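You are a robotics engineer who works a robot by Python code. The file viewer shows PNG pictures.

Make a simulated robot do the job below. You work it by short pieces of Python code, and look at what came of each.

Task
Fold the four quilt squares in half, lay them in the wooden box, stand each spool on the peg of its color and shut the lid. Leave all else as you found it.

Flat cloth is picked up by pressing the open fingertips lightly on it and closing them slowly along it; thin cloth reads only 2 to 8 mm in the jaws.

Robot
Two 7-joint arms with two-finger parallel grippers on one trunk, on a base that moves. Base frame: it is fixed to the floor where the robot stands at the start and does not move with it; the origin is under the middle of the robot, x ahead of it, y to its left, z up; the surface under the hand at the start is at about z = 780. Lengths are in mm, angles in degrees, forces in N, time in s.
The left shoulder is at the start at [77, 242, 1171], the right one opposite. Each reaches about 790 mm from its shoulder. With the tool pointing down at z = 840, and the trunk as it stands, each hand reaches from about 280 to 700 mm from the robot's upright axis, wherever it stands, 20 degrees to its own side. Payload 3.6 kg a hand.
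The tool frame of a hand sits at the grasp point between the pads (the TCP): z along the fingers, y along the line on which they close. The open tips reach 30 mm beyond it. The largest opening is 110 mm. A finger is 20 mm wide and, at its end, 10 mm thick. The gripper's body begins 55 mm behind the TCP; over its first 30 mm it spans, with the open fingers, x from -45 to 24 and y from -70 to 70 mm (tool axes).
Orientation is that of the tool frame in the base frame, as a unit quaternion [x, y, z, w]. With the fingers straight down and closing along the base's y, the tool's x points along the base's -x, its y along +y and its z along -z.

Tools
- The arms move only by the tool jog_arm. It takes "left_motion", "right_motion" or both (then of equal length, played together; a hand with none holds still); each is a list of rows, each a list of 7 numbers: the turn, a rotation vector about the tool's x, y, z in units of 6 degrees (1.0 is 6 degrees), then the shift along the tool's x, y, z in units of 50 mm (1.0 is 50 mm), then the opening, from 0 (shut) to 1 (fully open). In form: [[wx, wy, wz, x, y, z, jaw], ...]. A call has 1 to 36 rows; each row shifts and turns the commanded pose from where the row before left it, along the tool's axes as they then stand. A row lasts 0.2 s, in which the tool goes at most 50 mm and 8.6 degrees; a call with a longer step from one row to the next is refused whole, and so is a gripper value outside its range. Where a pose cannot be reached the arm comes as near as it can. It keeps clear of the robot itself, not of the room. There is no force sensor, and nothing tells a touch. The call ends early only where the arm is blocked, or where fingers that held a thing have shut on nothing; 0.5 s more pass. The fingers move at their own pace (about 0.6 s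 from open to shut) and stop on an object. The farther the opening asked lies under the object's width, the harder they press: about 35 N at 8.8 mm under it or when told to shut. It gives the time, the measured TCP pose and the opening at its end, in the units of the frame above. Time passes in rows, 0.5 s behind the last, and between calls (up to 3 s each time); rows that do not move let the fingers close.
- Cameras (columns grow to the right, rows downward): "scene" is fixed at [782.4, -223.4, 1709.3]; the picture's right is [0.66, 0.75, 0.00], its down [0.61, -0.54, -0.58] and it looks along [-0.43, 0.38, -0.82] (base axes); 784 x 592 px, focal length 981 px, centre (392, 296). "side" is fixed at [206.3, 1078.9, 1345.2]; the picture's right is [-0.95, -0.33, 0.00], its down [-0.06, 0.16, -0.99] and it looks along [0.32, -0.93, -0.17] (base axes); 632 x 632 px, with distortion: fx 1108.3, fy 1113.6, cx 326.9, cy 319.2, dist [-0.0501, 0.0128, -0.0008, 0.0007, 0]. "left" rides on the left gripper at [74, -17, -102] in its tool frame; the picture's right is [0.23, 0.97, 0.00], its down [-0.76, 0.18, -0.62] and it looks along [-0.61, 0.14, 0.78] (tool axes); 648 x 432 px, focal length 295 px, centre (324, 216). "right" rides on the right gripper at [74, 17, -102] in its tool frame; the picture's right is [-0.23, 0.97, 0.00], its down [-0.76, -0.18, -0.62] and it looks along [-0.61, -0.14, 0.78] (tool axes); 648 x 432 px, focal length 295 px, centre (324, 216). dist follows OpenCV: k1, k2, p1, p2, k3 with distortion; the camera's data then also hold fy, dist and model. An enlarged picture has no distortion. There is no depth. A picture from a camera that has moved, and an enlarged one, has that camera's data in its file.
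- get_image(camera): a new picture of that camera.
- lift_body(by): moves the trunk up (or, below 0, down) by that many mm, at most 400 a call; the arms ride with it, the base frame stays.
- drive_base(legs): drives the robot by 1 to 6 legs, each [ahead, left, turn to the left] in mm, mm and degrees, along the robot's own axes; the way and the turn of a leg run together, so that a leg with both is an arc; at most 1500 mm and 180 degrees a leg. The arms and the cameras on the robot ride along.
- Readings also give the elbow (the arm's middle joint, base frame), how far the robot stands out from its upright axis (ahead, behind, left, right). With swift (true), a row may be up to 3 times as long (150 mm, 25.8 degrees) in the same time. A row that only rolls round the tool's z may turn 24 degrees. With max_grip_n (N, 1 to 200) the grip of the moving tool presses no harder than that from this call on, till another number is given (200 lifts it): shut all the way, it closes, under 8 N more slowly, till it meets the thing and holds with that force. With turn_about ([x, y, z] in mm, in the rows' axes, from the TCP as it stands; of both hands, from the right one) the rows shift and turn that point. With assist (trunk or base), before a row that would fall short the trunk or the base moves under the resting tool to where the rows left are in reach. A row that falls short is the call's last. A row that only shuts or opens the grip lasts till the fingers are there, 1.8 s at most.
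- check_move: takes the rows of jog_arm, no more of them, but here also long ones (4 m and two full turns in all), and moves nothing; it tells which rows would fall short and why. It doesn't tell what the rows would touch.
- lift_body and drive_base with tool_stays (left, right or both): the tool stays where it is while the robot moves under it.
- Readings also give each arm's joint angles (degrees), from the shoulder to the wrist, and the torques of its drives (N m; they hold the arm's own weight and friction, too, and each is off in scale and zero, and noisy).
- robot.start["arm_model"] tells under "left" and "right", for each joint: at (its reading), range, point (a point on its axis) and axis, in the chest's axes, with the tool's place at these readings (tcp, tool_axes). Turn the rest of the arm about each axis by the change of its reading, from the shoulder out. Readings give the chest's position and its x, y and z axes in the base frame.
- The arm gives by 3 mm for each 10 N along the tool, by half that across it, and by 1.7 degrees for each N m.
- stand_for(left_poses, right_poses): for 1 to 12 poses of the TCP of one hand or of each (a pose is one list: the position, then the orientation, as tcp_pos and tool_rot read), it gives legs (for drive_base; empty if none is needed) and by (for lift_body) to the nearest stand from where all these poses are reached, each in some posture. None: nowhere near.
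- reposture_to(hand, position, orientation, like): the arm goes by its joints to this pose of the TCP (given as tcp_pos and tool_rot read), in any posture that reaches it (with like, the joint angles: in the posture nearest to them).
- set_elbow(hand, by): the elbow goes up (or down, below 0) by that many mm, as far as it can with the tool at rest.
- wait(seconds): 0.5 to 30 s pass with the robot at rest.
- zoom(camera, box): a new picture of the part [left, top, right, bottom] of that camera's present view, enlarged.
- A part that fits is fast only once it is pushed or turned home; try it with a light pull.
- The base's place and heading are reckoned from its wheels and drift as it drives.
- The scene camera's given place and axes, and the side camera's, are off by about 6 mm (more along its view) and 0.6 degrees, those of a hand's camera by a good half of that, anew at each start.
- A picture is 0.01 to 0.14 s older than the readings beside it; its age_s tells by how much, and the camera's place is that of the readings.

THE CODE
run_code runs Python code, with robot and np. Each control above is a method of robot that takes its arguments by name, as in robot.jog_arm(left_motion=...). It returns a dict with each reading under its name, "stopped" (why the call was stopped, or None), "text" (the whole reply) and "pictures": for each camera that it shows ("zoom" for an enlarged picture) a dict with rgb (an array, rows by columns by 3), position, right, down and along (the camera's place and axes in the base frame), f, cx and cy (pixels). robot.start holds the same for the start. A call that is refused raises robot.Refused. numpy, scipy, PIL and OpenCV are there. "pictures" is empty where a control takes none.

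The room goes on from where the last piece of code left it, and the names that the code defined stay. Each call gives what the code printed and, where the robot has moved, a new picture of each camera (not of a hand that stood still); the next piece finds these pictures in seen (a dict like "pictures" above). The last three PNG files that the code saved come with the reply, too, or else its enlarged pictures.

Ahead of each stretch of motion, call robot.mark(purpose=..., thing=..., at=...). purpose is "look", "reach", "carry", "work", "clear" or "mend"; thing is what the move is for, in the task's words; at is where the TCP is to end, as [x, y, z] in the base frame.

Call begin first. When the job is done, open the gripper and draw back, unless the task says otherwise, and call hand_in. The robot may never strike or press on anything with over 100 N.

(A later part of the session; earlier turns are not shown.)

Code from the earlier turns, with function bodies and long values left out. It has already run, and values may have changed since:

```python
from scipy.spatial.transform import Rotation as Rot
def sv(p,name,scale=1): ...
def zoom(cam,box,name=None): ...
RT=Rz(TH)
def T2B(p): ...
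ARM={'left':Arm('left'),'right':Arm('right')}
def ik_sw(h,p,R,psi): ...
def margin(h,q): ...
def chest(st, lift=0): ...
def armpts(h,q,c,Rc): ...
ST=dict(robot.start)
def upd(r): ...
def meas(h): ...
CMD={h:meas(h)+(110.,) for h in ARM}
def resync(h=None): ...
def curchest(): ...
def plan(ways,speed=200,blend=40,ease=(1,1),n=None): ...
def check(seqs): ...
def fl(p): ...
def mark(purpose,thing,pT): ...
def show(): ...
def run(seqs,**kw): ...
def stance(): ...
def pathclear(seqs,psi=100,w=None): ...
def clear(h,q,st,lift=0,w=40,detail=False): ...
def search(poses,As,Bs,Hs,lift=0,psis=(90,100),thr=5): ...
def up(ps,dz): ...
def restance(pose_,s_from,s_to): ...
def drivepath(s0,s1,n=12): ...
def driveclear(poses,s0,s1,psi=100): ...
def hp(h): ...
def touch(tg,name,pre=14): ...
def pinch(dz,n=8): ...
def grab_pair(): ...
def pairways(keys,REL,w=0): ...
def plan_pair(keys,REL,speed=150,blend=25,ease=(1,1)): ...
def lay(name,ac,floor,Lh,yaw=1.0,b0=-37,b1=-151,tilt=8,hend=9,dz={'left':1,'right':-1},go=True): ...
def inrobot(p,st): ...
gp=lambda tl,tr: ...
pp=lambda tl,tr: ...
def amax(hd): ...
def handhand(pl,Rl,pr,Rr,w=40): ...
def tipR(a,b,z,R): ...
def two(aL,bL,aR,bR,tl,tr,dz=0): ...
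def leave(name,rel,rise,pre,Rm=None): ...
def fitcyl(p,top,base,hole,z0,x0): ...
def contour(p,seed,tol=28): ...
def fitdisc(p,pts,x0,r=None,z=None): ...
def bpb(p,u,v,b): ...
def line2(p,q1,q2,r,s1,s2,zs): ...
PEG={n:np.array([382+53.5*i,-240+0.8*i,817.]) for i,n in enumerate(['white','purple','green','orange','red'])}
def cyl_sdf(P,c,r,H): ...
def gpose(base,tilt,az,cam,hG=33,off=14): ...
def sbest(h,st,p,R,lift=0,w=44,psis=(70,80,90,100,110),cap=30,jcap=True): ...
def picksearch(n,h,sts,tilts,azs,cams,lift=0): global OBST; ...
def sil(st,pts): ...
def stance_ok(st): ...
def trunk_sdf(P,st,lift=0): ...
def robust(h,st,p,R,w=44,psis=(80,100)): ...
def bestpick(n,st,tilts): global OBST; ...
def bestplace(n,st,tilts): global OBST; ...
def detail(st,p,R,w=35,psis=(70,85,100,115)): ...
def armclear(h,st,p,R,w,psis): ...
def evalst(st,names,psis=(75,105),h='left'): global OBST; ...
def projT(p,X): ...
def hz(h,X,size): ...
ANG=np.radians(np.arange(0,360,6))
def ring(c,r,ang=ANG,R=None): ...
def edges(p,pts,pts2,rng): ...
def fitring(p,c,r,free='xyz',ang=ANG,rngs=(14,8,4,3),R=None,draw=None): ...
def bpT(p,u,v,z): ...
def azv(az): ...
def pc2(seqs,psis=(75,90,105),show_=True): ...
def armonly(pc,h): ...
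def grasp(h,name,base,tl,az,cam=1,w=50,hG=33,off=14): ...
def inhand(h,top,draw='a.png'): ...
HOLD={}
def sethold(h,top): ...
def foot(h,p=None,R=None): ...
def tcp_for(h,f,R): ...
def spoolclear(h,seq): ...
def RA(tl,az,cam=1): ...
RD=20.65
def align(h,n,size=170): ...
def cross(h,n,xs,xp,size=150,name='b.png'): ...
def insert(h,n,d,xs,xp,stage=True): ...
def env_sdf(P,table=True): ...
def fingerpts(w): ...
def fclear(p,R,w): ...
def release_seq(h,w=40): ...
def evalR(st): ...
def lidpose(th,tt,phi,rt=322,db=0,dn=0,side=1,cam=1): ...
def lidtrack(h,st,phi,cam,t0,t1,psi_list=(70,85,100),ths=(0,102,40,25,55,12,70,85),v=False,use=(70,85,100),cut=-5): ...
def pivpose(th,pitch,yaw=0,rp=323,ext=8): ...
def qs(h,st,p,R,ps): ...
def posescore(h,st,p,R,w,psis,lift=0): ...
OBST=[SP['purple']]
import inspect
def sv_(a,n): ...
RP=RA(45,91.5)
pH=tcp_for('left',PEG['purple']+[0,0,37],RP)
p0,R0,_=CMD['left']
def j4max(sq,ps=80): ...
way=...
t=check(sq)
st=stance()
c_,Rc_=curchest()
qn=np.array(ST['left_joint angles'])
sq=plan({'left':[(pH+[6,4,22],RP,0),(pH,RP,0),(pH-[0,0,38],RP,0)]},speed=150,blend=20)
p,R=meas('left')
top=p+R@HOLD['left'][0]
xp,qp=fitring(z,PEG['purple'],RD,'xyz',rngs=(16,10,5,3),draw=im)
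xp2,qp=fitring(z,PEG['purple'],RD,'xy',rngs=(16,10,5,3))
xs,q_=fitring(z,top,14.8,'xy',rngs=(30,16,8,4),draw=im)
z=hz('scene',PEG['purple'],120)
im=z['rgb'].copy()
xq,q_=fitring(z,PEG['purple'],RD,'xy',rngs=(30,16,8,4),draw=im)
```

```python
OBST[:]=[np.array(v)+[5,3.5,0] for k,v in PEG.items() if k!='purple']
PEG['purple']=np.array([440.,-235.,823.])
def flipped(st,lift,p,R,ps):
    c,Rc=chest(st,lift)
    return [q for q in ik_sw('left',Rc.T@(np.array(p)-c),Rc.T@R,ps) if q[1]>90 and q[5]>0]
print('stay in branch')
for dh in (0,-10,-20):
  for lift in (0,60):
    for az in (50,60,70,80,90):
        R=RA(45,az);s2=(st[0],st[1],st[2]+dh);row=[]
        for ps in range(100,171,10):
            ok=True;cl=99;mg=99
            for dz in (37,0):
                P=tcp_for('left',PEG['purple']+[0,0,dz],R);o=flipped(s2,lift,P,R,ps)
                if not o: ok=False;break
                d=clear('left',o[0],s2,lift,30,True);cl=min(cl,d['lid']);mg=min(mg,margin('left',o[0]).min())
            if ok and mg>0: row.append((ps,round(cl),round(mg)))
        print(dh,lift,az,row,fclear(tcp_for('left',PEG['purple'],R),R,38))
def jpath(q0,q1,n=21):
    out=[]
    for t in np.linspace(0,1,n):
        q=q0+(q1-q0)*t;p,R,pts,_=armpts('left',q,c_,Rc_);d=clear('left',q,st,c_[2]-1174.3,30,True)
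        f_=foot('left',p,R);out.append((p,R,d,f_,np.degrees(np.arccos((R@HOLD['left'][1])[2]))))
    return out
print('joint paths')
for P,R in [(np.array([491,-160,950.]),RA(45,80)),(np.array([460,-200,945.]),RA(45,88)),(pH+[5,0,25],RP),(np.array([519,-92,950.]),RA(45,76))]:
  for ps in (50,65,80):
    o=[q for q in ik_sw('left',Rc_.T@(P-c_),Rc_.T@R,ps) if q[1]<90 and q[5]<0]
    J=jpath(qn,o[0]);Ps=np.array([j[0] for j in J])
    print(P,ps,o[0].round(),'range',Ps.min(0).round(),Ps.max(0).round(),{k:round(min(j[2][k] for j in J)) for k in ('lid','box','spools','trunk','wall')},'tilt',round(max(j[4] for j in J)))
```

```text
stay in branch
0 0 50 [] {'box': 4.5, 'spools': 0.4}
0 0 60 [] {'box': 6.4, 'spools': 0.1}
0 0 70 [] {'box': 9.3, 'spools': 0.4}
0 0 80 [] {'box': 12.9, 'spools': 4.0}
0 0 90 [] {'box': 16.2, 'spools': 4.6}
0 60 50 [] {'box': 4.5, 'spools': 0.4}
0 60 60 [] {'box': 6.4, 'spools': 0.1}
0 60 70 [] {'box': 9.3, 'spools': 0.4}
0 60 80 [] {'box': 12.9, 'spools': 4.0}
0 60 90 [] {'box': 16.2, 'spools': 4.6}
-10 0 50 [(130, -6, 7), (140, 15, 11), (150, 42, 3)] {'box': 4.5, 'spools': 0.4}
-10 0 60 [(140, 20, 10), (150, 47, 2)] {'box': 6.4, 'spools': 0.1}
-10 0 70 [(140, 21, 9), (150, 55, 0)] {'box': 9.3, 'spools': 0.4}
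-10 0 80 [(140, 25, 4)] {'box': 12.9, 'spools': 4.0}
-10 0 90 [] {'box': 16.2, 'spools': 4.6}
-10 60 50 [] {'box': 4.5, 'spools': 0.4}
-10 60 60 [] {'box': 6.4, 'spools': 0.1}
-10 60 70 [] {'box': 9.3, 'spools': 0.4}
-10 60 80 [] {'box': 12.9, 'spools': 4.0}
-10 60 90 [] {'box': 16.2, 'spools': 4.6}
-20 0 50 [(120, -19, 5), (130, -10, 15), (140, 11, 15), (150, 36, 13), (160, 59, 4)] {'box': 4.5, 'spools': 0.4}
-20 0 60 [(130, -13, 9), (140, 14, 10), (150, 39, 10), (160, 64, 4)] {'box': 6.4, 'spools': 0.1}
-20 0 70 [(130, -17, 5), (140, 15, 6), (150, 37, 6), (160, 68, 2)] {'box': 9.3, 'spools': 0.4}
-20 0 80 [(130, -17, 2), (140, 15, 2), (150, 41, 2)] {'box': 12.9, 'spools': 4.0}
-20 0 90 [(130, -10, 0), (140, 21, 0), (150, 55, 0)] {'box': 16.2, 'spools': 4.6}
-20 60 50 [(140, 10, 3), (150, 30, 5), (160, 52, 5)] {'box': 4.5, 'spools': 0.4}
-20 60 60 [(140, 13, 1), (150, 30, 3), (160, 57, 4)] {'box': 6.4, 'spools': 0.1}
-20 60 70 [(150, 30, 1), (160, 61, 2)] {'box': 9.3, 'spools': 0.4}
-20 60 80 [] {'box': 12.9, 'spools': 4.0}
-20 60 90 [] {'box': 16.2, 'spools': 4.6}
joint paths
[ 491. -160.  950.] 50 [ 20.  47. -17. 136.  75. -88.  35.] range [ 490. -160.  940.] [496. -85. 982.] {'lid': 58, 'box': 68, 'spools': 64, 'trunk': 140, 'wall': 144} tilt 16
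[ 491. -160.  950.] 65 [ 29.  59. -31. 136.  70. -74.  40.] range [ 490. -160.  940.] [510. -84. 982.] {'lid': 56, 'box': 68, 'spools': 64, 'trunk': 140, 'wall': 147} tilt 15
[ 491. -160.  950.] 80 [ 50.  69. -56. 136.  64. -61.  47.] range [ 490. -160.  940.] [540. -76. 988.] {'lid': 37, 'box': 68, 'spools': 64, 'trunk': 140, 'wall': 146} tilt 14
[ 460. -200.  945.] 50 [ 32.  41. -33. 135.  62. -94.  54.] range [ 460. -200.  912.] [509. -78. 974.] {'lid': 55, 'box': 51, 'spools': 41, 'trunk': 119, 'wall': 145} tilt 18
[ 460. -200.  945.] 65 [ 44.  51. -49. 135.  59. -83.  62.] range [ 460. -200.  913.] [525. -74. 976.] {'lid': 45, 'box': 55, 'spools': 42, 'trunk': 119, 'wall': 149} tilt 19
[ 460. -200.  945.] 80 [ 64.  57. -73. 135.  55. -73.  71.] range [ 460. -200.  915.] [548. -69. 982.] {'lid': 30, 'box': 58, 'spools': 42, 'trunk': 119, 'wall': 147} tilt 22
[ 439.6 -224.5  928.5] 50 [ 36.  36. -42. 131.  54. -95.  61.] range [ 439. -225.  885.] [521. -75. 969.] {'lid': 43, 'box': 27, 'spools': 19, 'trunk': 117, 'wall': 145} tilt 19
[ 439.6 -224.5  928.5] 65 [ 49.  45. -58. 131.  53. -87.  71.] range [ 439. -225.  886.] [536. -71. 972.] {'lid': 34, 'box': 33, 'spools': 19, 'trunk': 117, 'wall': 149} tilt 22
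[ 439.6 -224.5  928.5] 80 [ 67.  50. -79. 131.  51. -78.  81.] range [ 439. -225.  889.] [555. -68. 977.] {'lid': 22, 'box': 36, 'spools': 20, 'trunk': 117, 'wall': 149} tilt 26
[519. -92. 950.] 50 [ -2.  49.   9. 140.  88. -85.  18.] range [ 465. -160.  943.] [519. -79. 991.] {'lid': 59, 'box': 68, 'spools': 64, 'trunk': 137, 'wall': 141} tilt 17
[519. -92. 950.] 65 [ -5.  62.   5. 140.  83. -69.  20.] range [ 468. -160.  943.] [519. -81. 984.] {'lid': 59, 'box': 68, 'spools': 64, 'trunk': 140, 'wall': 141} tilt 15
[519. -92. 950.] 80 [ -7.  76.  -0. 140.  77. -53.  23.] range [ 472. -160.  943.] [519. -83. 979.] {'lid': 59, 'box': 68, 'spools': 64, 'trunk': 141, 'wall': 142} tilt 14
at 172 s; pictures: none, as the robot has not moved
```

```python
P=np.array([468,-192,950.]);R=RA(45,86)
o=[q for q in ik_sw('left',Rc_.T@(P-c_),Rc_.T@R,58) if q[1]<90 and q[5]<0][0]
J=jpath(qn,o);Ps=np.array([j[0] for j in J]);print(o.round(),Ps.min(0).round(),Ps.max(0).round(),{k:round(min(j[2][k] for j in J)) for k in ('lid','box','spools','trunk','wall')})
print(RT, Rot.from_matrix(RT@meas('left')[1]).as_quat(), ST['left_tool_rot'] if 'left_tool_rot' in ST else list(ST))
```

```text
[ 35.  48. -37. 135.  64. -87.  54.] [ 468. -192.  922.] [513. -79. 977.] {'lid': 53, 'box': 60, 'spools': 50, 'trunk': 124, 'wall': 147}
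[[ 0.9 -0.3  0. ]
 [ 0.3  0.9  0. ]
 [ 0.   0.   1. ]] [ 0.6  0.7 -0.2  0.3] [0.594, 0.706, -0.249, 0.294]
at 172 s; pictures: none, as the robot has not moved
```

```python
mark('carry','purple spool',P)
try:
    r=upd(robot.reposture_to(hand='left',position=fl(T2B(P)),orientation=[float(v) for v in Rot.from_matrix(RT@R).as_quat()],like=[float(v) for v in o]))
    print(r['text'][:600])
    CMD['left']=(P.copy(),R,0);show()
except robot.Refused as e: print('refused',e)
```

```text
refused it found no way there; nothing moved
at 172 s; pictures: scene, side
```

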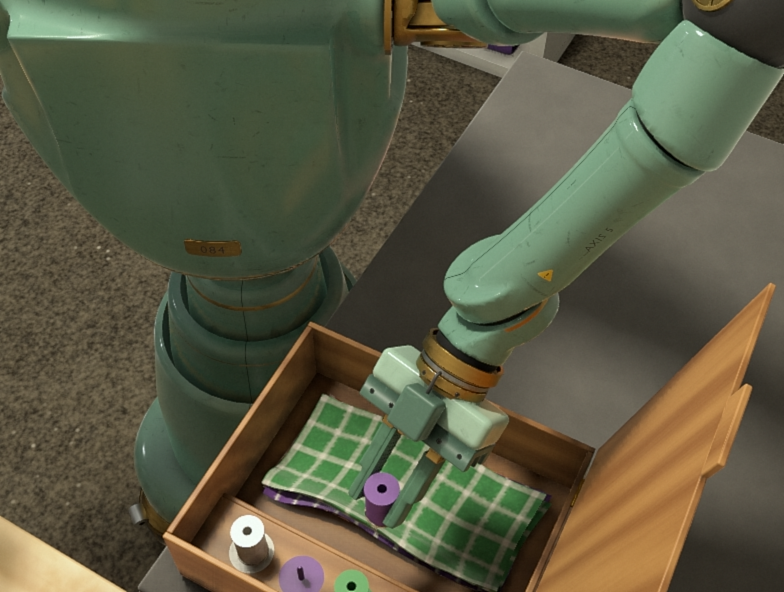

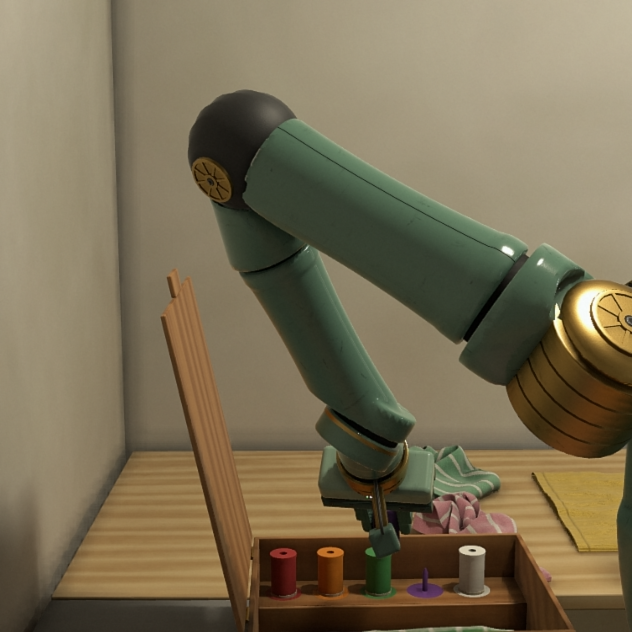

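```python
def tryrep(P,R,ps,minclear=40):
    P=np.array(P,float)
    o=[q for q in ik_sw('left',Rc_.T@(P-c_),Rc_.T@R,ps) if q[1]<90 and q[5]<0]
    if not o or margin('left',o[0]).min()<3: print(P,ps,'no IK');return False
    o=o[0];J=jpath(qn,o);cl={k:round(min(j[2][k] for j in J)) for k in ('lid','box','spools','trunk','wall')}
    print(P,ps,o.round(),cl,'zmin',round(min(j[0][2] for j in J)),end=' ')
    if min(cl.values())<minclear: print('too close');return False
    mark('carry','purple spool',P)
    try:
        r=upd(robot.reposture_to(hand='left',position=fl(T2B(P)),orientation=[float(v) for v in Rot.from_matrix(RT@R).as_quat()],like=[float(v) for v in o]))
        CMD['left']=(P.copy(),R,0);print('moved');show();return True
    except robot.Refused as e: print('refused',e);return False
for P,R,ps in [((470,-200,975),RA(45,82),58),((491,-165,955),RA(45,80),58),((491,-165,955),RA(45,80),72),((491,-175,985),RA(45,76),58),((500,-140,960),RA(45,76),60),((519,-95,955),RA(45,72),62)]:
    if tryrep(P,R,ps): break
```

```text
[ 470. -200.  975.] 58 [ 40.  49. -36. 134.  72. -88.  50.] {'lid': 51, 'box': 68, 'spools': 64, 'trunk': 135, 'wall': 148} zmin 943 refused it found no way there; nothing moved
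[ 491. -165.  955.] 58 [ 26.  53. -24. 136.  73. -81.  39.] {'lid': 56, 'box': 68, 'spools': 64, 'trunk': 141, 'wall': 146} zmin 943 refused it found no way there; nothing moved
[ 491. -165.  955.] 72 [ 39.  64. -42. 136.  69. -68.  44.] {'lid': 46, 'box': 68, 'spools': 64, 'trunk': 141, 'wall': 150} zmin 943 refused it found no way there; nothing moved
[ 491. -175.  985.] 58 [ 34.  54. -26. 134.  82. -84.  37.] {'lid': 51, 'box': 68, 'spools': 64, 'trunk': 141, 'wall': 147} zmin 943 refused it found no way there; nothing moved
[ 500. -140.  960.] 60 [ 18.  58. -16. 138.  80. -77.  30.] {'lid': 60, 'box': 68, 'spools': 64, 'trunk': 141, 'wall': 145} zmin 943 refused it found no way there; nothing moved
[519. -95. 955.] 62 [ -2.  60.   5. 139.  89. -73.  14.] {'lid': 56, 'box': 68, 'spools': 64, 'trunk': 141, 'wall': 141} zmin 943 refused it found no way there; nothing moved
at 172 s; pictures: scene, side
```

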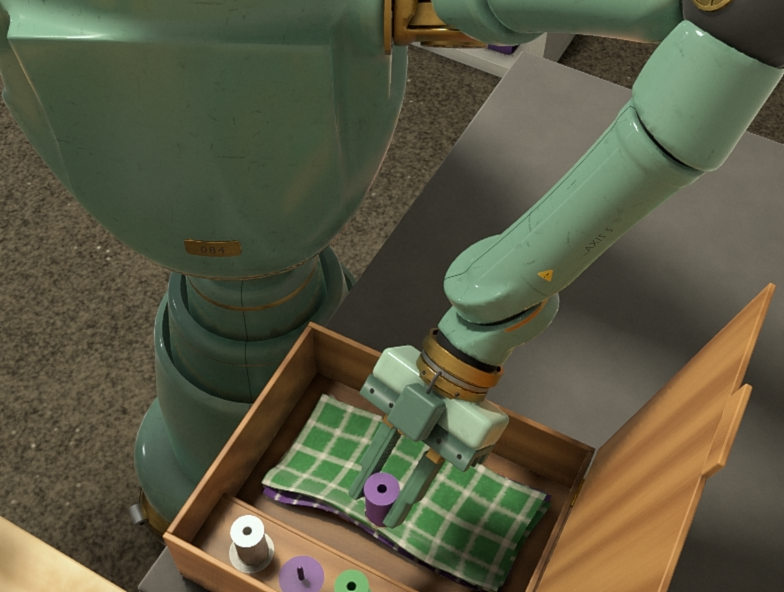

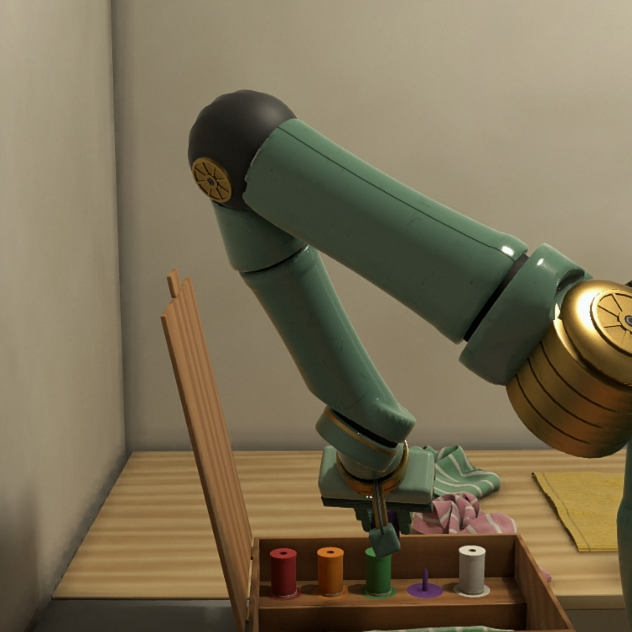

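```python
p,R=meas('left')
for ps in (146,135,125,115,105,95,85):
    o=flipped(st,c_[2]-1174.3,p,R,ps)
    print(ps,[(q.round().tolist(),round(clear('left',q,st,c_[2]-1174.3,30,True)['lid'])) for q in o])
pH=tcp_for('left',PEG['purple']+[0,0,37],RP)
tail=[((492,-160,940),RA(45,82),0),(pH+[6,4,22],RP,0),(pH,RP,0),(pH-[0,0,38],RP,0)]
import time
for back in [[((519,-92,944),RA(45,76),0)],[((540,-40,944),RA(45,72),0)],[((540,-40,944),RA(45,72),0),((570,10,942),RA(45,77),0),((540,-40,944),RA(45,72),0)],[((540,-40,944),RA(45,72),0),((595,55,940),RA(45,82),0),((540,-40,944),RA(45,72),0)],[((500,-140,944),RA(45,55),0)],[((520,-100,944),RA(45,55),0)]]:
    sq=plan({'left':back+tail},speed=200,blend=15);t0=time.time();print([b[0] for b in back],len(sq['left']),check(sq)[:170],round(time.time()-t0,1))
```

```text
146 [([-39.0, 144.0, 9.0, 136.0, 150.0, 34.0, -53.0], 81)]
135 [([-41.0, 135.0, 16.0, 136.0, 167.0, 31.0, -75.0], 70)]
125 [([-46.0, 126.0, 24.0, 136.0, -178.0, 31.0, -96.0], 69)]
115 [([-54.0, 119.0, 35.0, 136.0, -165.0, 35.0, -116.0], 70)]
105 [([-69.0, 112.0, 53.0, 136.0, -156.0, 40.0, -133.0], 74)]
95 [([-92.0, 108.0, 80.0, 136.0, -151.0, 47.0, -147.0], 75)]
85 [([-120.0, 109.0, 111.0, 136.0, -149.0, 55.0, -160.0], 78)]
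[(519, -92, 944)] 9 left hand would fall short: row 6, 7 (row 6: joint 2, 5 at its end (1 is at the shoulder); short by 26.0 mm and 3.0 degrees; another posture of the arm reaches the last p 0.1
[(540, -40, 944)] 12 left hand would fall short: row 9, 10 (row 9: joint 2, 5 at its end (1 is at the shoulder); short by 27.0 mm and 3.0 degrees; another posture of the arm reaches the last  0.1
[(540, -40, 944), (570, 10, 942), (540, -40, 944)] 14 left hand would fall short: row 11, 12 (row 11: joint 2, 5 at its end (1 is at the shoulder); short by 21.0 mm and 3.0 degrees; another posture of the arm reaches the las 0.1
[(540, -40, 944), (595, 55, 940), (540, -40, 944)] 17 left hand would fall short: row 14, 15 (row 14: joint 2, 5 at its end (1 is at the shoulder); short by 22.0 mm and 3.0 degrees; another posture of the arm reaches the las 0.1
[(500, -140, 944)] 12 left hand would fall short: row 9, 10 (row 9: joint 2, 5 at its end (1 is at the shoulder); short by 20.0 mm and 3.0 degrees; another posture of the arm reaches the last  0.1
[(520, -100, 944)] 12 left hand would fall short: row 9, 10 (row 9: joint 2, 5 at its end (1 is at the shoulder); short by 21.0 mm and 3.0 degrees; another posture of the arm reaches the last  0.1
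at 172 s; pictures: scene, side
```

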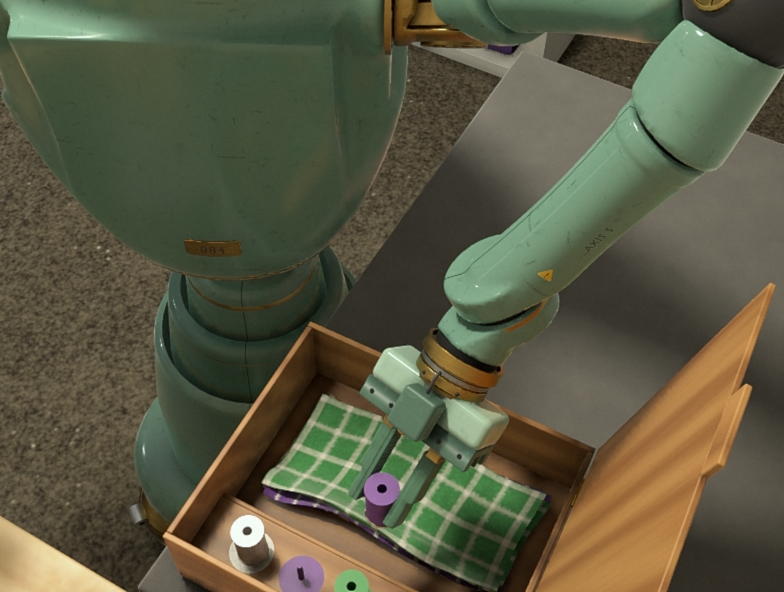

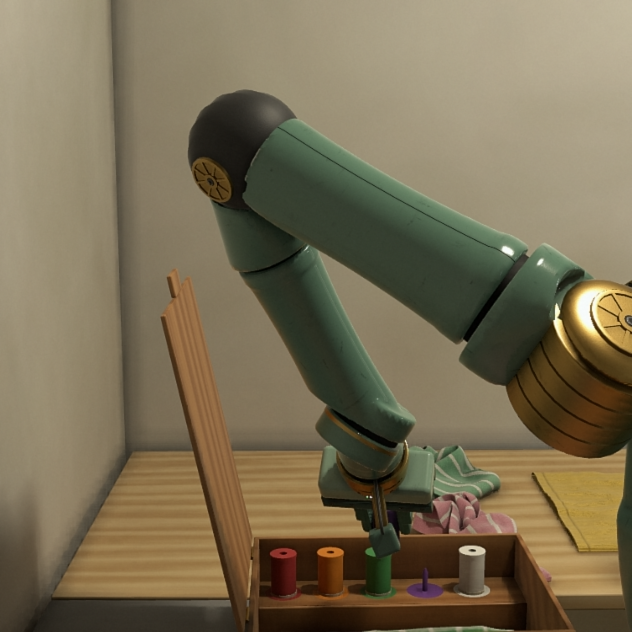

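```python
try:
    r=upd(robot.reposture_to(hand='left',position=[float(v) for v in ST['left_tcp_pos']],orientation=[float(v) for v in ST['left_tool_rot']],like=[float(v) for v in ST['left_joint angles']]))
    print(r['text'][:500]);show()
except robot.Refused as e: print('refused',e)
```

```text
clock: 172.2
left_tcp_pos: [516.3, 17.6, 941.8]
left_tool_rot: [0.595, 0.706, -0.249, 0.294]
left_opening: 29.2
left_joint angles: [-38.0, 145.5, 8.0, 136.1, 147.9, 34.5, -51.4]
left_joint torques: [12.06, 3.86, 3.62, -0.1, -0.29, 0.4, 0.08]
left_elbow: [543.9, 282.0, 1329.1]
right_tcp_pos: [200.4, -281.5, 983.9]
right_tool_rot: [0.213, 0.969, -0.025, 0.127]
right_opening: 9.0
right_joint angles: [120.3, 62.4, -115.3, 135.5, -124.0, 82.9, -146.8]
right_joint torques: [10.13, -1.14, 5.0, 0.02, -0
stance [106.2 135.  -61.8] chest z 1176.7 t 172.2
left p [ 491.2 -160.   941.8] err [-0.8 -0.  -0.2] rot err [-0.3  0.2 -0.3] w 29.2 q [-38.  145.5   8.  136.1 147.9  34.5 -51.4] psi 147 tq [12.06, 3.86, 3.62, -0.1, -0.29, 0.4, 0.08]
right p [  92.  -333.1  983.9] err [-0.8 -0.4 -0.2] rot err [0. 0. 0.] w 9.0 q [ 120.3   62.4 -115.3  135.5 -124.    82.9 -146.8] psi 101 tq [10.13, -1.14, 5.0, 0.02, -0.16, -0.26, -0.03]
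at 172 s; pictures: scene, side
```

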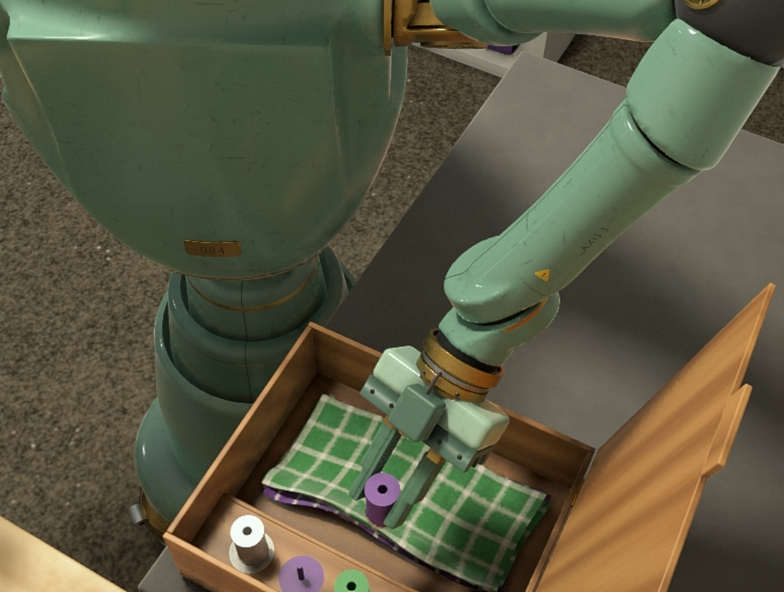

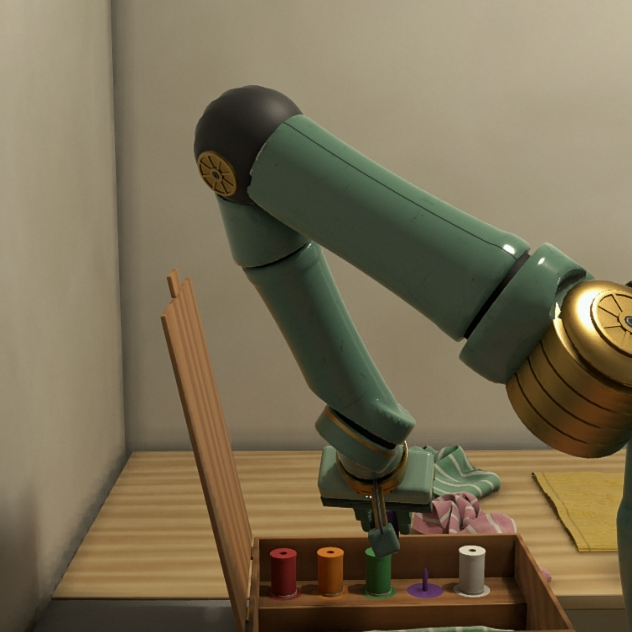

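```python
qn=np.array(ST['left_joint angles']);st=stance();c_,Rc_=curchest();res=[]
for a in (430,460,490):
  for b in (-230,-190,-150):
    for z in (980,1030,1090):
      for az in (65,80,92):
        for ps in (45,65):
            P=np.array([a,b,z],float);R=RA(45,az)
            o=[q for q in ik_sw('left',Rc_.T@(P-c_),Rc_.T@R,ps) if q[1]<90 and q[5]<0]
            if not o or margin('left',o[0]).min()<4: continue
            J=jpath(qn,o[0],9);cl=min(min(j[2][k] for j in J[1:]) for k in ('lid','box','spools'))
            res.append((round(cl),round(max(j[4] for j in J)),(a,b,z),az,ps,o[0].round().tolist()))
res.sort(key=lambda r:-r[0])
for r in res[:25]: print(r)
print();res.sort(key=lambda r:r[1])
for r in res[:10]: print(r)
```

```text
(64, 20, (460, -150, 1030), 65, 45, [34.0, 45.0, -13.0, 139.0, 102.0, -104.0, 36.0])
(64, 23, (460, -150, 1090), 65, 45, [48.0, 47.0, -15.0, 138.0, 114.0, -110.0, 47.0])
(63, 21, (460, -190, 980), 92, 45, [33.0, 37.0, -29.0, 139.0, 69.0, -109.0, 64.0])
(62, 21, (430, -190, 980), 80, 45, [34.0, 37.0, -29.0, 139.0, 74.0, -104.0, 53.0])
(62, 17, (460, -150, 1030), 65, 65, [45.0, 62.0, -31.0, 139.0, 96.0, -80.0, 33.0])
(62, 19, (460, -150, 1090), 65, 65, [61.0, 64.0, -35.0, 138.0, 108.0, -85.0, 39.0])
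(61, 18, (460, -150, 980), 65, 45, [23.0, 44.0, -13.0, 138.0, 93.0, -97.0, 26.0])
(60, 22, (490, -190, 1030), 92, 45, [41.0, 40.0, -23.0, 138.0, 83.0, -115.0, 66.0])
(59, 22, (460, -190, 1030), 80, 45, [41.0, 39.0, -24.0, 138.0, 88.0, -110.0, 56.0])
(59, 15, (460, -150, 980), 65, 65, [34.0, 61.0, -30.0, 138.0, 87.0, -75.0, 27.0])
(58, 24, (490, -190, 1090), 92, 65, [69.0, 55.0, -43.0, 137.0, 93.0, -102.0, 75.0])
(57, 18, (460, -190, 980), 80, 45, [32.0, 39.0, -24.0, 137.0, 77.0, -100.0, 46.0])
(57, 19, (490, -190, 980), 92, 45, [31.0, 40.0, -23.0, 137.0, 71.0, -104.0, 57.0])
(57, 21, (490, -190, 1030), 92, 65, [55.0, 55.0, -42.0, 138.0, 79.0, -95.0, 70.0])
(56, 22, (460, -190, 980), 92, 65, [49.0, 51.0, -48.0, 139.0, 65.0, -93.0, 72.0])
(56, 20, (460, -190, 1030), 80, 65, [56.0, 55.0, -43.0, 138.0, 83.0, -89.0, 58.0])
(56, 23, (460, -190, 1090), 80, 65, [69.0, 54.0, -43.0, 137.0, 96.0, -96.0, 63.0])
(56, 21, (490, -150, 1090), 65, 45, [46.0, 50.0, -11.0, 134.0, 116.0, -108.0, 39.0])
(55, 21, (430, -190, 980), 80, 65, [49.0, 51.0, -49.0, 139.0, 69.0, -87.0, 60.0])
(54, 22, (430, -190, 1030), 65, 45, [43.0, 39.0, -25.0, 136.0, 96.0, -106.0, 42.0])
(54, 18, (490, -150, 1030), 65, 45, [32.0, 48.0, -9.0, 135.0, 105.0, -102.0, 30.0])
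(54, 16, (490, -150, 1090), 65, 65, [58.0, 67.0, -31.0, 134.0, 112.0, -83.0, 30.0])
(53, 14, (490, -150, 1030), 65, 65, [41.0, 65.0, -26.0, 135.0, 101.0, -78.0, 25.0])
(52, 18, (430, -190, 980), 65, 45, [34.0, 39.0, -25.0, 134.0, 86.0, -98.0, 33.0])
(52, 19, (490, -190, 1030), 80, 45, [40.0, 42.0, -19.0, 135.0, 90.0, -106.0, 49.0])

(49, 13, (490, -150, 980), 65, 65, [30.0, 62.0, -24.0, 134.0, 92.0, -73.0, 19.0])
(26, 13, (490, -190, 980), 65, 65, [44.0, 58.0, -37.0, 127.0, 91.0, -73.0, 20.0])
(53, 14, (490, -150, 1030), 65, 65, [41.0, 65.0, -26.0, 135.0, 101.0, -78.0, 25.0])
(10, 14, (490, -230, 980), 65, 45, [39.0, 40.0, -24.0, 120.0, 91.0, -93.0, 20.0])
(2, 14, (490, -230, 980), 65, 65, [53.0, 53.0, -45.0, 120.0, 90.0, -72.0, 20.0])
(59, 15, (460, -150, 980), 65, 65, [34.0, 61.0, -30.0, 138.0, 87.0, -75.0, 27.0])
(43, 15, (490, -190, 980), 80, 65, [43.0, 57.0, -39.0, 133.0, 76.0, -78.0, 45.0])
(38, 15, (460, -190, 980), 65, 65, [46.0, 56.0, -40.0, 131.0, 86.0, -75.0, 27.0])
(33, 15, (490, -190, 1030), 65, 65, [53.0, 60.0, -38.0, 128.0, 99.0, -78.0, 25.0])
(30, 15, (490, -190, 980), 65, 45, [31.0, 43.0, -17.0, 127.0, 94.0, -95.0, 21.0])
at 172 s; pictures: none, as the robot has not moved
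```

```python
for P,az,ps in [((455,-195,985),90,48),((432,-192,985),80,48),((460,-155,985),66,62),((490,-150,985),65,68),((460,-150,1030),65,55),((460,-190,1030),80,55),((460,-150,1090),65,60)]:
    if tryrep(P,RA(45,az),ps,45): break
```

```text
[ 455. -195.  985.] 48 [  37.   39.  -32.  139.   70. -106.   64.] {'lid': 61, 'box': 68, 'spools': 64, 'trunk': 105, 'wall': 147} zmin 934 refused it found no way there; nothing moved
[ 432. -192.  985.] 48 [  36.   39.  -32.  139.   75. -102.   54.] {'lid': 61, 'box': 68, 'spools': 64, 'trunk': 104, 'wall': 147} zmin 942 refused it found no way there; nothing moved
[ 460. -155.  985.] 62 [ 34.  58. -28. 138.  88. -79.  29.] {'lid': 59, 'box': 68, 'spools': 64, 'trunk': 140, 'wall': 149} zmin 943 refused it found no way there; nothing moved
[ 490. -150.  985.] 68 [ 34.  65. -28. 134.  92. -70.  19.] {'lid': 49, 'box': 68, 'spools': 64, 'trunk': 141, 'wall': 149} zmin 943 refused it found no way there; nothing moved
[ 460. -150. 1030.] 55 [ 38.  54. -20. 139.  99. -92.  34.] {'lid': 63, 'box': 68, 'spools': 64, 'trunk': 139, 'wall': 149} zmin 943 refused it found no way there; nothing moved
[ 460. -190. 1030.] 55 [ 47.  47. -32. 138.  86. -99.  56.] {'lid': 59, 'box': 68, 'spools': 64, 'trunk': 128, 'wall': 149} zmin 943 refused it found no way there; nothing moved
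[ 460. -150. 1090.] 60 [ 56.  60. -28. 138. 109. -91.  40.] {'lid': 63, 'box': 68, 'spools': 64, 'trunk': 138, 'wall': 142} zmin 943 refused it found no way there; nothing moved
at 172 s; pictures: scene, side
```

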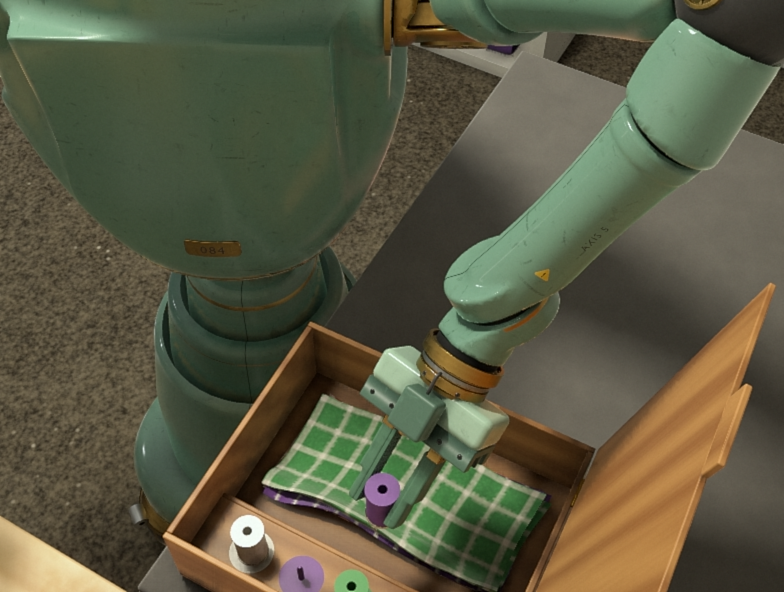

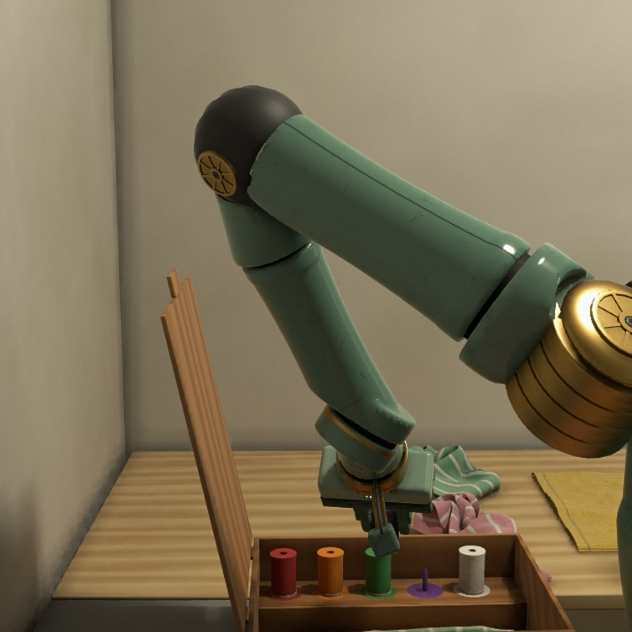

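```python
A=ARM['left']
def closest(P,R):
    best2=(99,0);best6=(99,0)
    for ps in np.arange(80,150,1.0):
        o=ik_sw('left',Rc_.T@(np.array(P,float)-c_),Rc_.T@R,ps)
        if not o: return None
        best2=min(best2,(abs(o[0][1]-90),ps));best6=min(best6,(abs(o[0][5]),ps))
    return np.round(best2,1),np.round(best6,1),round(o[0][3])
for a in (460,490,520):
  for az in (45,55,65,75):
    print(a,az,[(b,closest((a,b,950),RA(45,az))) for b in (-140,-110,-80)])
```

```text
460 45 [(-140, (array([17.1, 92. ]), array([  9., 131.]), 128)), (-110, (array([11.4, 93. ]), array([  8.2, 131. ]), 133)), (-80, (array([ 5.4, 94. ]), array([  8.1, 131. ]), 137))]
460 55 [(-140, (array([15.8, 92. ]), array([  4.1, 130. ]), 133)), (-110, (array([10., 93.]), array([  4.7, 129. ]), 138)), (-80, (array([ 3.8, 95. ]), array([  4.5, 129. ]), 142))]
460 65 [(-140, (array([15.7, 92. ]), array([ 17.8, 130. ]), 138)), (-110, (array([ 9.8, 93. ]), array([ 18.5, 128. ]), 142)), (-80, (array([ 3.4, 95. ]), array([ 18.2, 127. ]), 146))]
460 75 [(-140, (array([17., 92.]), array([ 32.2, 131. ]), 142)), (-110, (array([11., 93.]), array([ 33.3, 128. ]), 146)), (-80, None)]
490 45 [(-140, (array([15.1, 92. ]), array([ 15.9, 131. ]), 124)), (-110, (array([ 9.4, 93. ]), array([ 15.5, 131. ]), 128)), (-80, (array([ 3.6, 94. ]), array([ 15.6, 131. ]), 132))]
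490 55 [(-140, (array([13.4, 92. ]), array([  3.3, 130. ]), 129)), (-110, (array([ 7.6, 94. ]), array([  3.2, 129. ]), 133)), (-80, (array([ 1.4, 95. ]), array([  3.6, 129. ]), 137))]
490 65 [(-140, (array([12.7, 92. ]), array([ 10.1, 130. ]), 134)), (-110, (array([ 6.7, 94. ]), array([ 10.2, 128. ]), 138)), (-80, (array([ 0.5, 96. ]), array([  9.5, 127. ]), 142))]
490 75 [(-140, (array([13.3, 92. ]), array([ 24.1, 130. ]), 138)), (-110, (array([ 7.2, 94. ]), array([ 24.4, 128. ]), 142)), (-80, (array([ 0.7, 96. ]), array([ 23.7, 126. ]), 146))]
520 45 [(-140, (array([13.8, 92. ]), array([ 22.7, 131. ]), 119)), (-110, (array([ 8.2, 93. ]), array([ 22.5, 131. ]), 123)), (-80, (array([ 2.5, 94. ]), array([ 22.8, 132. ]), 127))]
520 55 [(-140, (array([11.7, 93. ]), array([ 10.4, 130. ]), 124)), (-110, (array([ 6., 94.]), array([ 10.4, 130. ]), 128)), (-80, (array([ 0.2, 95. ]), array([ 11.1, 130. ]), 132))]
520 65 [(-140, (array([10.5, 93. ]), array([  2.7, 129. ]), 129)), (-110, (array([ 4.6, 94. ]), array([  2.6, 128. ]), 133)), (-80, (array([ 1.6, 96. ]), array([  1.6, 128. ]), 137))]
520 75 [(-140, (array([10.5, 93. ]), array([ 16.3, 130. ]), 134)), (-110, (array([ 4.4, 94. ]), array([ 16.2, 128. ]), 138)), (-80, (array([ 2., 96.]), array([ 15.1, 127. ]), 141))]
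at 172 s; pictures: none, as the robot has not moved
```

```python
res=[]
for a in (480,500,520,540):
  for b in (-110,-80,-50):
    for az in (45,55,65):
      for z in (950,990):
        for ps in (70,82):
            P=np.array([a,b,z],float);R=RA(45,az)
            o=[q for q in ik_sw('left',Rc_.T@(P-c_),Rc_.T@R,ps) if q[1]<90 and q[5]<0]
            if not o or margin('left',o[0]).min()<4: continue
            J=jpath(qn,o[0],9);cl=min(min(j[2][k] for j in J[1:]) for k in ('lid','box','spools'))
            res.append((round(max(j[4] for j in J),1),round(cl),(a,b,z),az,ps,o[0].round().tolist()))
res.sort()
for r in [r for r in res if r[1]>40][:12]: print(r)
P=np.array([495,-78,950.]);R=RA(45,58.5)
for ps in (150,140,130,120,110,100,90,80,70,60,50):
    print(ps,[(q.round().tolist(),round(clear('left',q,st,c_[2]-1174.3,30,True)['lid'])) for q in ik_sw('left',Rc_.T@(P-c_),Rc_.T@R,ps) if abs(q[0])<90 and q[4]>0][:2])
print(closest(P,R))
```

```text
(np.float64(7.1), 48, (480, -80, 950), 45, 82, [12.0, 78.0, -17.0, 134.0, 112.0, -57.0, -21.0])
(np.float64(8.0), 41, (500, -110, 990), 55, 82, [34.0, 81.0, -32.0, 134.0, 108.0, -56.0, -5.0])
(np.float64(8.1), 55, (480, -80, 990), 45, 82, [16.0, 82.0, -14.0, 136.0, 118.0, -60.0, -18.0])
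(np.float64(8.3), 41, (480, -110, 950), 55, 82, [30.0, 77.0, -36.0, 135.0, 97.0, -52.0, -3.0])
(np.float64(8.6), 42, (520, -110, 950), 65, 82, [15.0, 78.0, -20.0, 133.0, 92.0, -51.0, 3.0])
(np.float64(9.2), 52, (520, -110, 990), 65, 82, [20.0, 82.0, -18.0, 135.0, 99.0, -54.0, 6.0])
(np.float64(9.3), 47, (480, -110, 990), 55, 82, [39.0, 80.0, -38.0, 137.0, 103.0, -56.0, 0.0])
(np.float64(9.4), 52, (500, -110, 950), 65, 82, [20.0, 78.0, -26.0, 136.0, 87.0, -51.0, 10.0])
(np.float64(9.6), 54, (500, -80, 950), 55, 82, [-5.0, 78.0, -1.0, 135.0, 104.0, -54.0, -12.0])
(np.float64(10.0), 60, (500, -110, 990), 65, 82, [27.0, 81.0, -25.0, 139.0, 94.0, -54.0, 13.0])
(np.float64(10.1), 65, (480, -80, 950), 55, 82, [0.0, 78.0, -7.0, 139.0, 98.0, -53.0, -7.0])
(np.float64(10.3), 41, (480, -110, 990), 45, 70, [27.0, 70.0, -20.0, 132.0, 116.0, -73.0, -9.0])
150 [([-25.0, 139.0, -12.0, 138.0, 86.0, 24.0, -14.0], 67)]
140 [([-23.0, 130.0, -10.0, 138.0, 86.0, 13.0, -11.0], 67)]
130 [([-21.0, 121.0, -7.0, 138.0, 72.0, 2.0, 6.0], 67)]
120 [([-18.0, 112.0, -5.0, 138.0, 94.0, -10.0, -14.0], 67)]
110 [([-17.0, 103.0, -2.0, 138.0, 94.0, -21.0, -11.0], 67)]
100 [([-16.0, 94.0, 2.0, 138.0, 95.0, -32.0, -9.0], 67)]
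90 [([-9.0, 85.0, -1.0, 138.0, 96.0, -43.0, -7.0], 67)]
80 [([-8.0, 76.0, 3.0, 138.0, 98.0, -54.0, -5.0], 67)]
70 [([-7.0, 67.0, 5.0, 138.0, 100.0, -66.0, -3.0], 67)]
60 [([-4.0, 58.0, 8.0, 138.0, 102.0, -77.0, -1.0], 67)]
50 [([-2.0, 49.0, 10.0, 138.0, 104.0, -89.0, 1.0], 67)]
(array([ 0.5, 96. ]), array([  0.9, 129. ]), 138)
at 172 s; pictures: none, as the robot has not moved
```

```python
resync('left');CMD['left']=(CMD['left'][0],RA(45,80),0)
P=np.array([495,-78,950.]);R=RA(45,58.5)
sq=plan({'left':[(P,R,0)]},speed=180);t=check(sq);print(len(sq['left']),t)
if t.startswith('every'):
    mark('mend','purple spool',P);run(sq);show()
    print(ST['left_elbow'])
    r=upd(robot.set_elbow(hand='left',by=-290));print(r['text'][:400]);show()
```

```text
5 every row is in reach
stance [106.3 135.1 -61.8] chest z 1176.7 t 173.6
left p [494.3 -77.6 950.1] err [-0.7  0.4  0.1] rot err [-0.3  0.2 -0.3] w 29.2 q [-19.6 118.5  -7.2 138.3 129.   -1.3 -50.9] psi 127 tq [7.52, 7.66, 4.94, 0.35, -0.17, 0.46, 0.0]
right p [  92.  -332.9  984. ] err [-0.8 -0.2 -0.1] rot err [ 0.1 -0.1  0.1] w 9.0 q [ 120.3   62.4 -115.3  135.5 -124.    82.9 -146.8] psi 101 tq [9.98, -2.12, 4.83, -0.14, -0.21, -0.26, -0.01]
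[527.0, 433.9, 1288.2]
clock: 175.8
left_tcp_pos: [492.1, 96.2, 950.1]
left_tool_rot: [0.716, 0.581, -0.3, 0.245]
left_opening: 29.2
left_joint angles: [-4.1, 55.1, 9.0, 138.1, 102.8, -80.9, -1.2]
left_joint torques: [5.21, 7.96, 5.34, 3.84, 0.06, 0.58, 0.04]
left_elbow: [436.0, 493.0, 996.1]
right_tcp_pos: [200.4, -281.2, 984.1]
right_tool_rot: [0.213, 0.969, -0.025, 0.127]
right_opening: 9.0
right_joint angles: [120.4
stance [106.6 135.1 -61.8] chest z 1176.0 t 175.8
left p [495.3 -77.9 950.1] err [0.3 0.1 0.1] rot err [-0.6  0.2 -0.3] w 29.2 q [ -4.1  55.1   9.  138.1 102.8 -80.9  -1.2] psi 57 tq [5.21, 7.96, 5.34, 3.84, 0.06, 0.58, 0.04]
right p [  92.1 -332.8  984.1] err [-0.7 -0.1  0. ] rot err [0. 0. 0.] w 9.0 q [ 120.4   62.4 -115.3  135.5 -123.9   83.  -146.9] psi 101 tq [9.8, -1.58, 4.85, -0.02, -0.22, -0.3, 0.01]
at 176 s; pictures: scene, left, side
```

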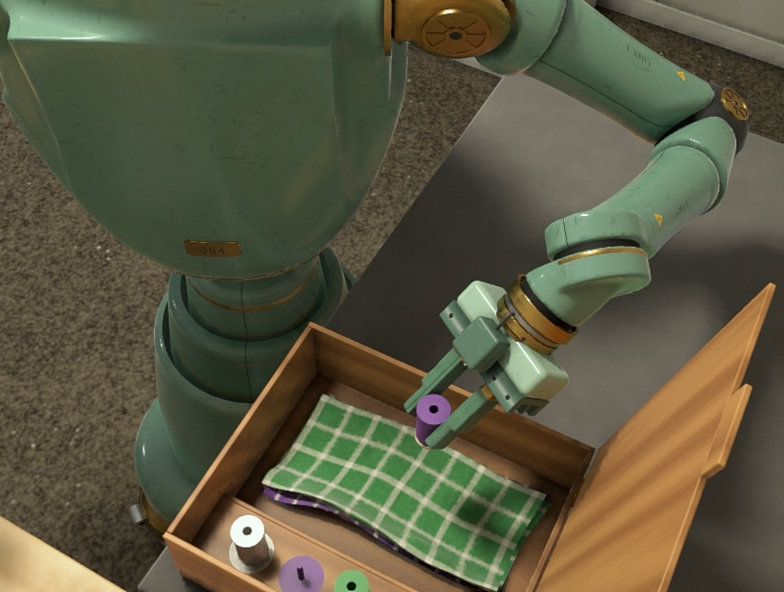

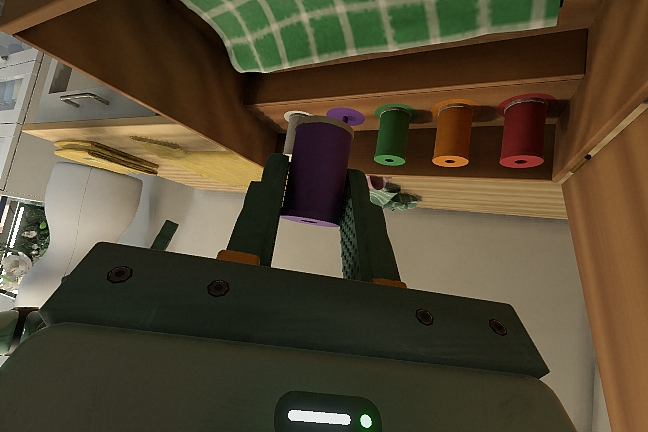

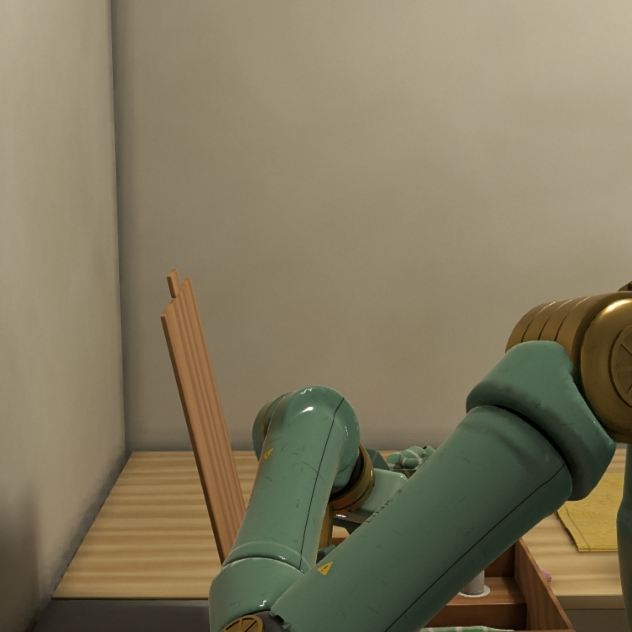

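```python
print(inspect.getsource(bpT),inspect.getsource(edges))
zs=zoom('scene',[236,494,367,592]);im=zs['rgb'].copy()
def scenefit(z,guess_px,zz,r,im=None,ang=ANG):
    c=bpT(z,guess_px[0],guess_px[1],zz) if len(inspect.signature(bpT).parameters)==4 else bpT(z,guess_px,zz)
    return fitring(z,np.ravel(c)[:3],r,'xy',ang=ang,rngs=(20,10,5,3),draw=im)
sv_(im,'a.png')
p,R=meas('left');top=p+R@HOLD['left'][0];print(top)
zt=zoom('scene',[368,360,499,459]);sv_(zt['rgb'],'b.png')
```

```text
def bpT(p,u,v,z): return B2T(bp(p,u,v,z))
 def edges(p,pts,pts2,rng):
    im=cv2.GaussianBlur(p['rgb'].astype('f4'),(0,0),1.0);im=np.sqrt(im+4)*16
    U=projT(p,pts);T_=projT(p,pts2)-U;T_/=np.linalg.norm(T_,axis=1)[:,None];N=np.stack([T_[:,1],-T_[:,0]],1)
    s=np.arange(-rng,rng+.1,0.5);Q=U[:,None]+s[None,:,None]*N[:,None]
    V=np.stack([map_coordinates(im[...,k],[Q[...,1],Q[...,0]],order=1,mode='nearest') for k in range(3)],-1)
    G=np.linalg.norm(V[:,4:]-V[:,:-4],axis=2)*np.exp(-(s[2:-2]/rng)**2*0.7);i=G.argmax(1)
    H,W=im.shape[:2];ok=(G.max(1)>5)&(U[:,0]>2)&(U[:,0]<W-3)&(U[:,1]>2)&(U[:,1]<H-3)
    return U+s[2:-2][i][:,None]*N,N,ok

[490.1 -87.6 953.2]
at 176 s; pictures: a.png, b.png
```

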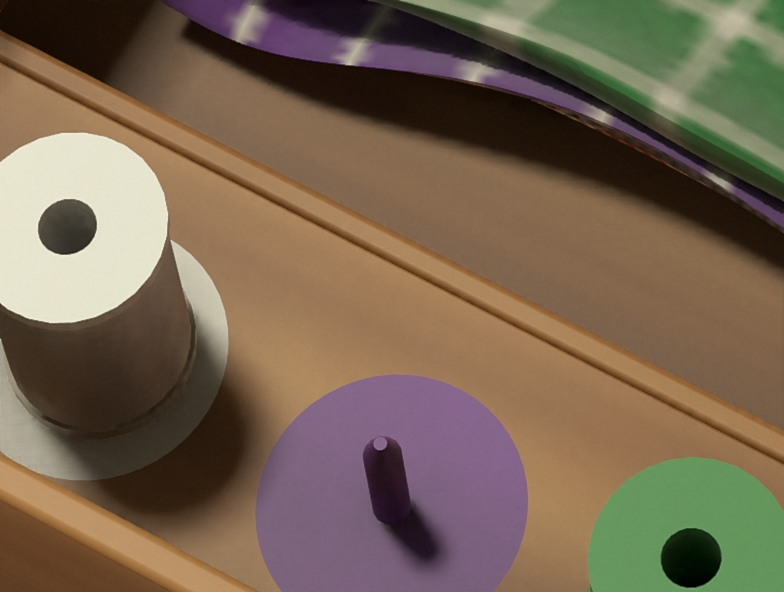

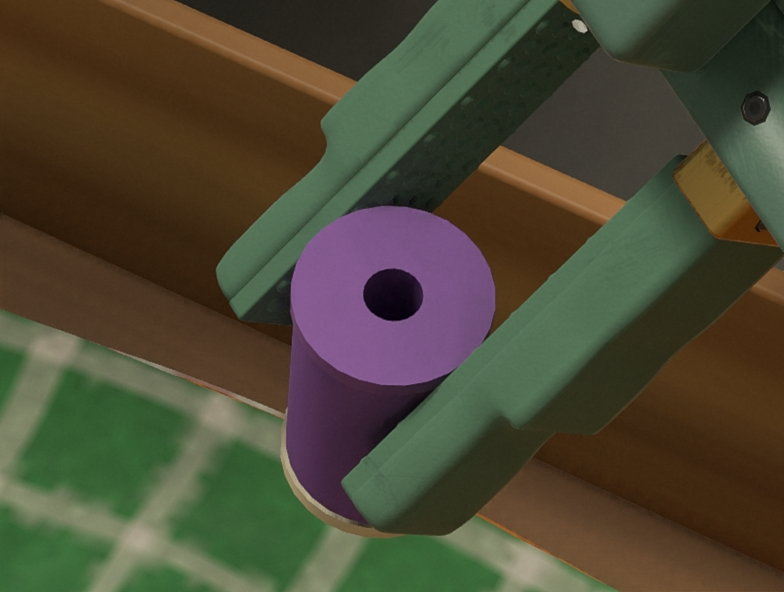

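```python
SD,q_=fitring(zs,bpT(zs,392,505,823),RD,'xy',rngs=(12,6,3));print('scene disc',SD,q_,'tip',bpT(zs,380,443,849.5))
ST_,q_=fitring(zt,bpT(zt,393,295,top[2]),14.8,'xyr',rngs=(12,6,3));print('scene spool top',ST_,q_,'tcp model',top)
print('predicted tcp-frame peg from scene',SD[:3]-(ST_[:3]-top))
z=hz('left',PEG['purple'],140);im=z['rgb'].copy();xp,qp=fitring(z,PEG['purple'],RD,'xy',rngs=(16,10,5,3),draw=im);print('hand peg',xp,qp);sv(im,'a.png')
PEG['purple']=np.array([437.5,-234.,823.])
pH=tcp_for('left',PEG['purple']+[0,0,37],RP)
sq=plan({'left':[((462,-175,938),RA(45,78),0),(pH+[2,5,18],RP,0),(pH,RP,0)]},speed=190,blend=15);t=check(sq);print(len(sq['left']),t)
for ps in (55,70,85,100): print(ps,{k:v for k,v in pathclear(sq,ps)['left'].items() if v[0]<45})
print(spoolclear('left',sq['left']))
```

```text
scene disc [ 438.2 -244.5  823.    20.6] (29, 60) tip [ 438.5 -244.2  849.5]
scene spool top [494.1 -96.2 953.2  14.9] (58, 60) tcp model [490.1 -87.6 953.2]
predicted tcp-frame peg from scene [ 434.2 -235.8  823. ]
hand peg [ 436.5 -237.5  823.    20.6] (42, 60)
7 every row is in reach
55 {'box': (26, 6), 'spools': (27, 6)}
70 {'box': (26, 6), 'spools': (27, 6)}
85 {'lid': (38, 6), 'box': (26, 6), 'spools': (27, 6)}
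100 {'lid': (21, 6), 'box': (26, 6), 'spools': (27, 6)}
{'lid': 131, 'box': 21, 'wall': 374, 'spools': 22}
at 176 s; pictures: scene, side, a.png
```

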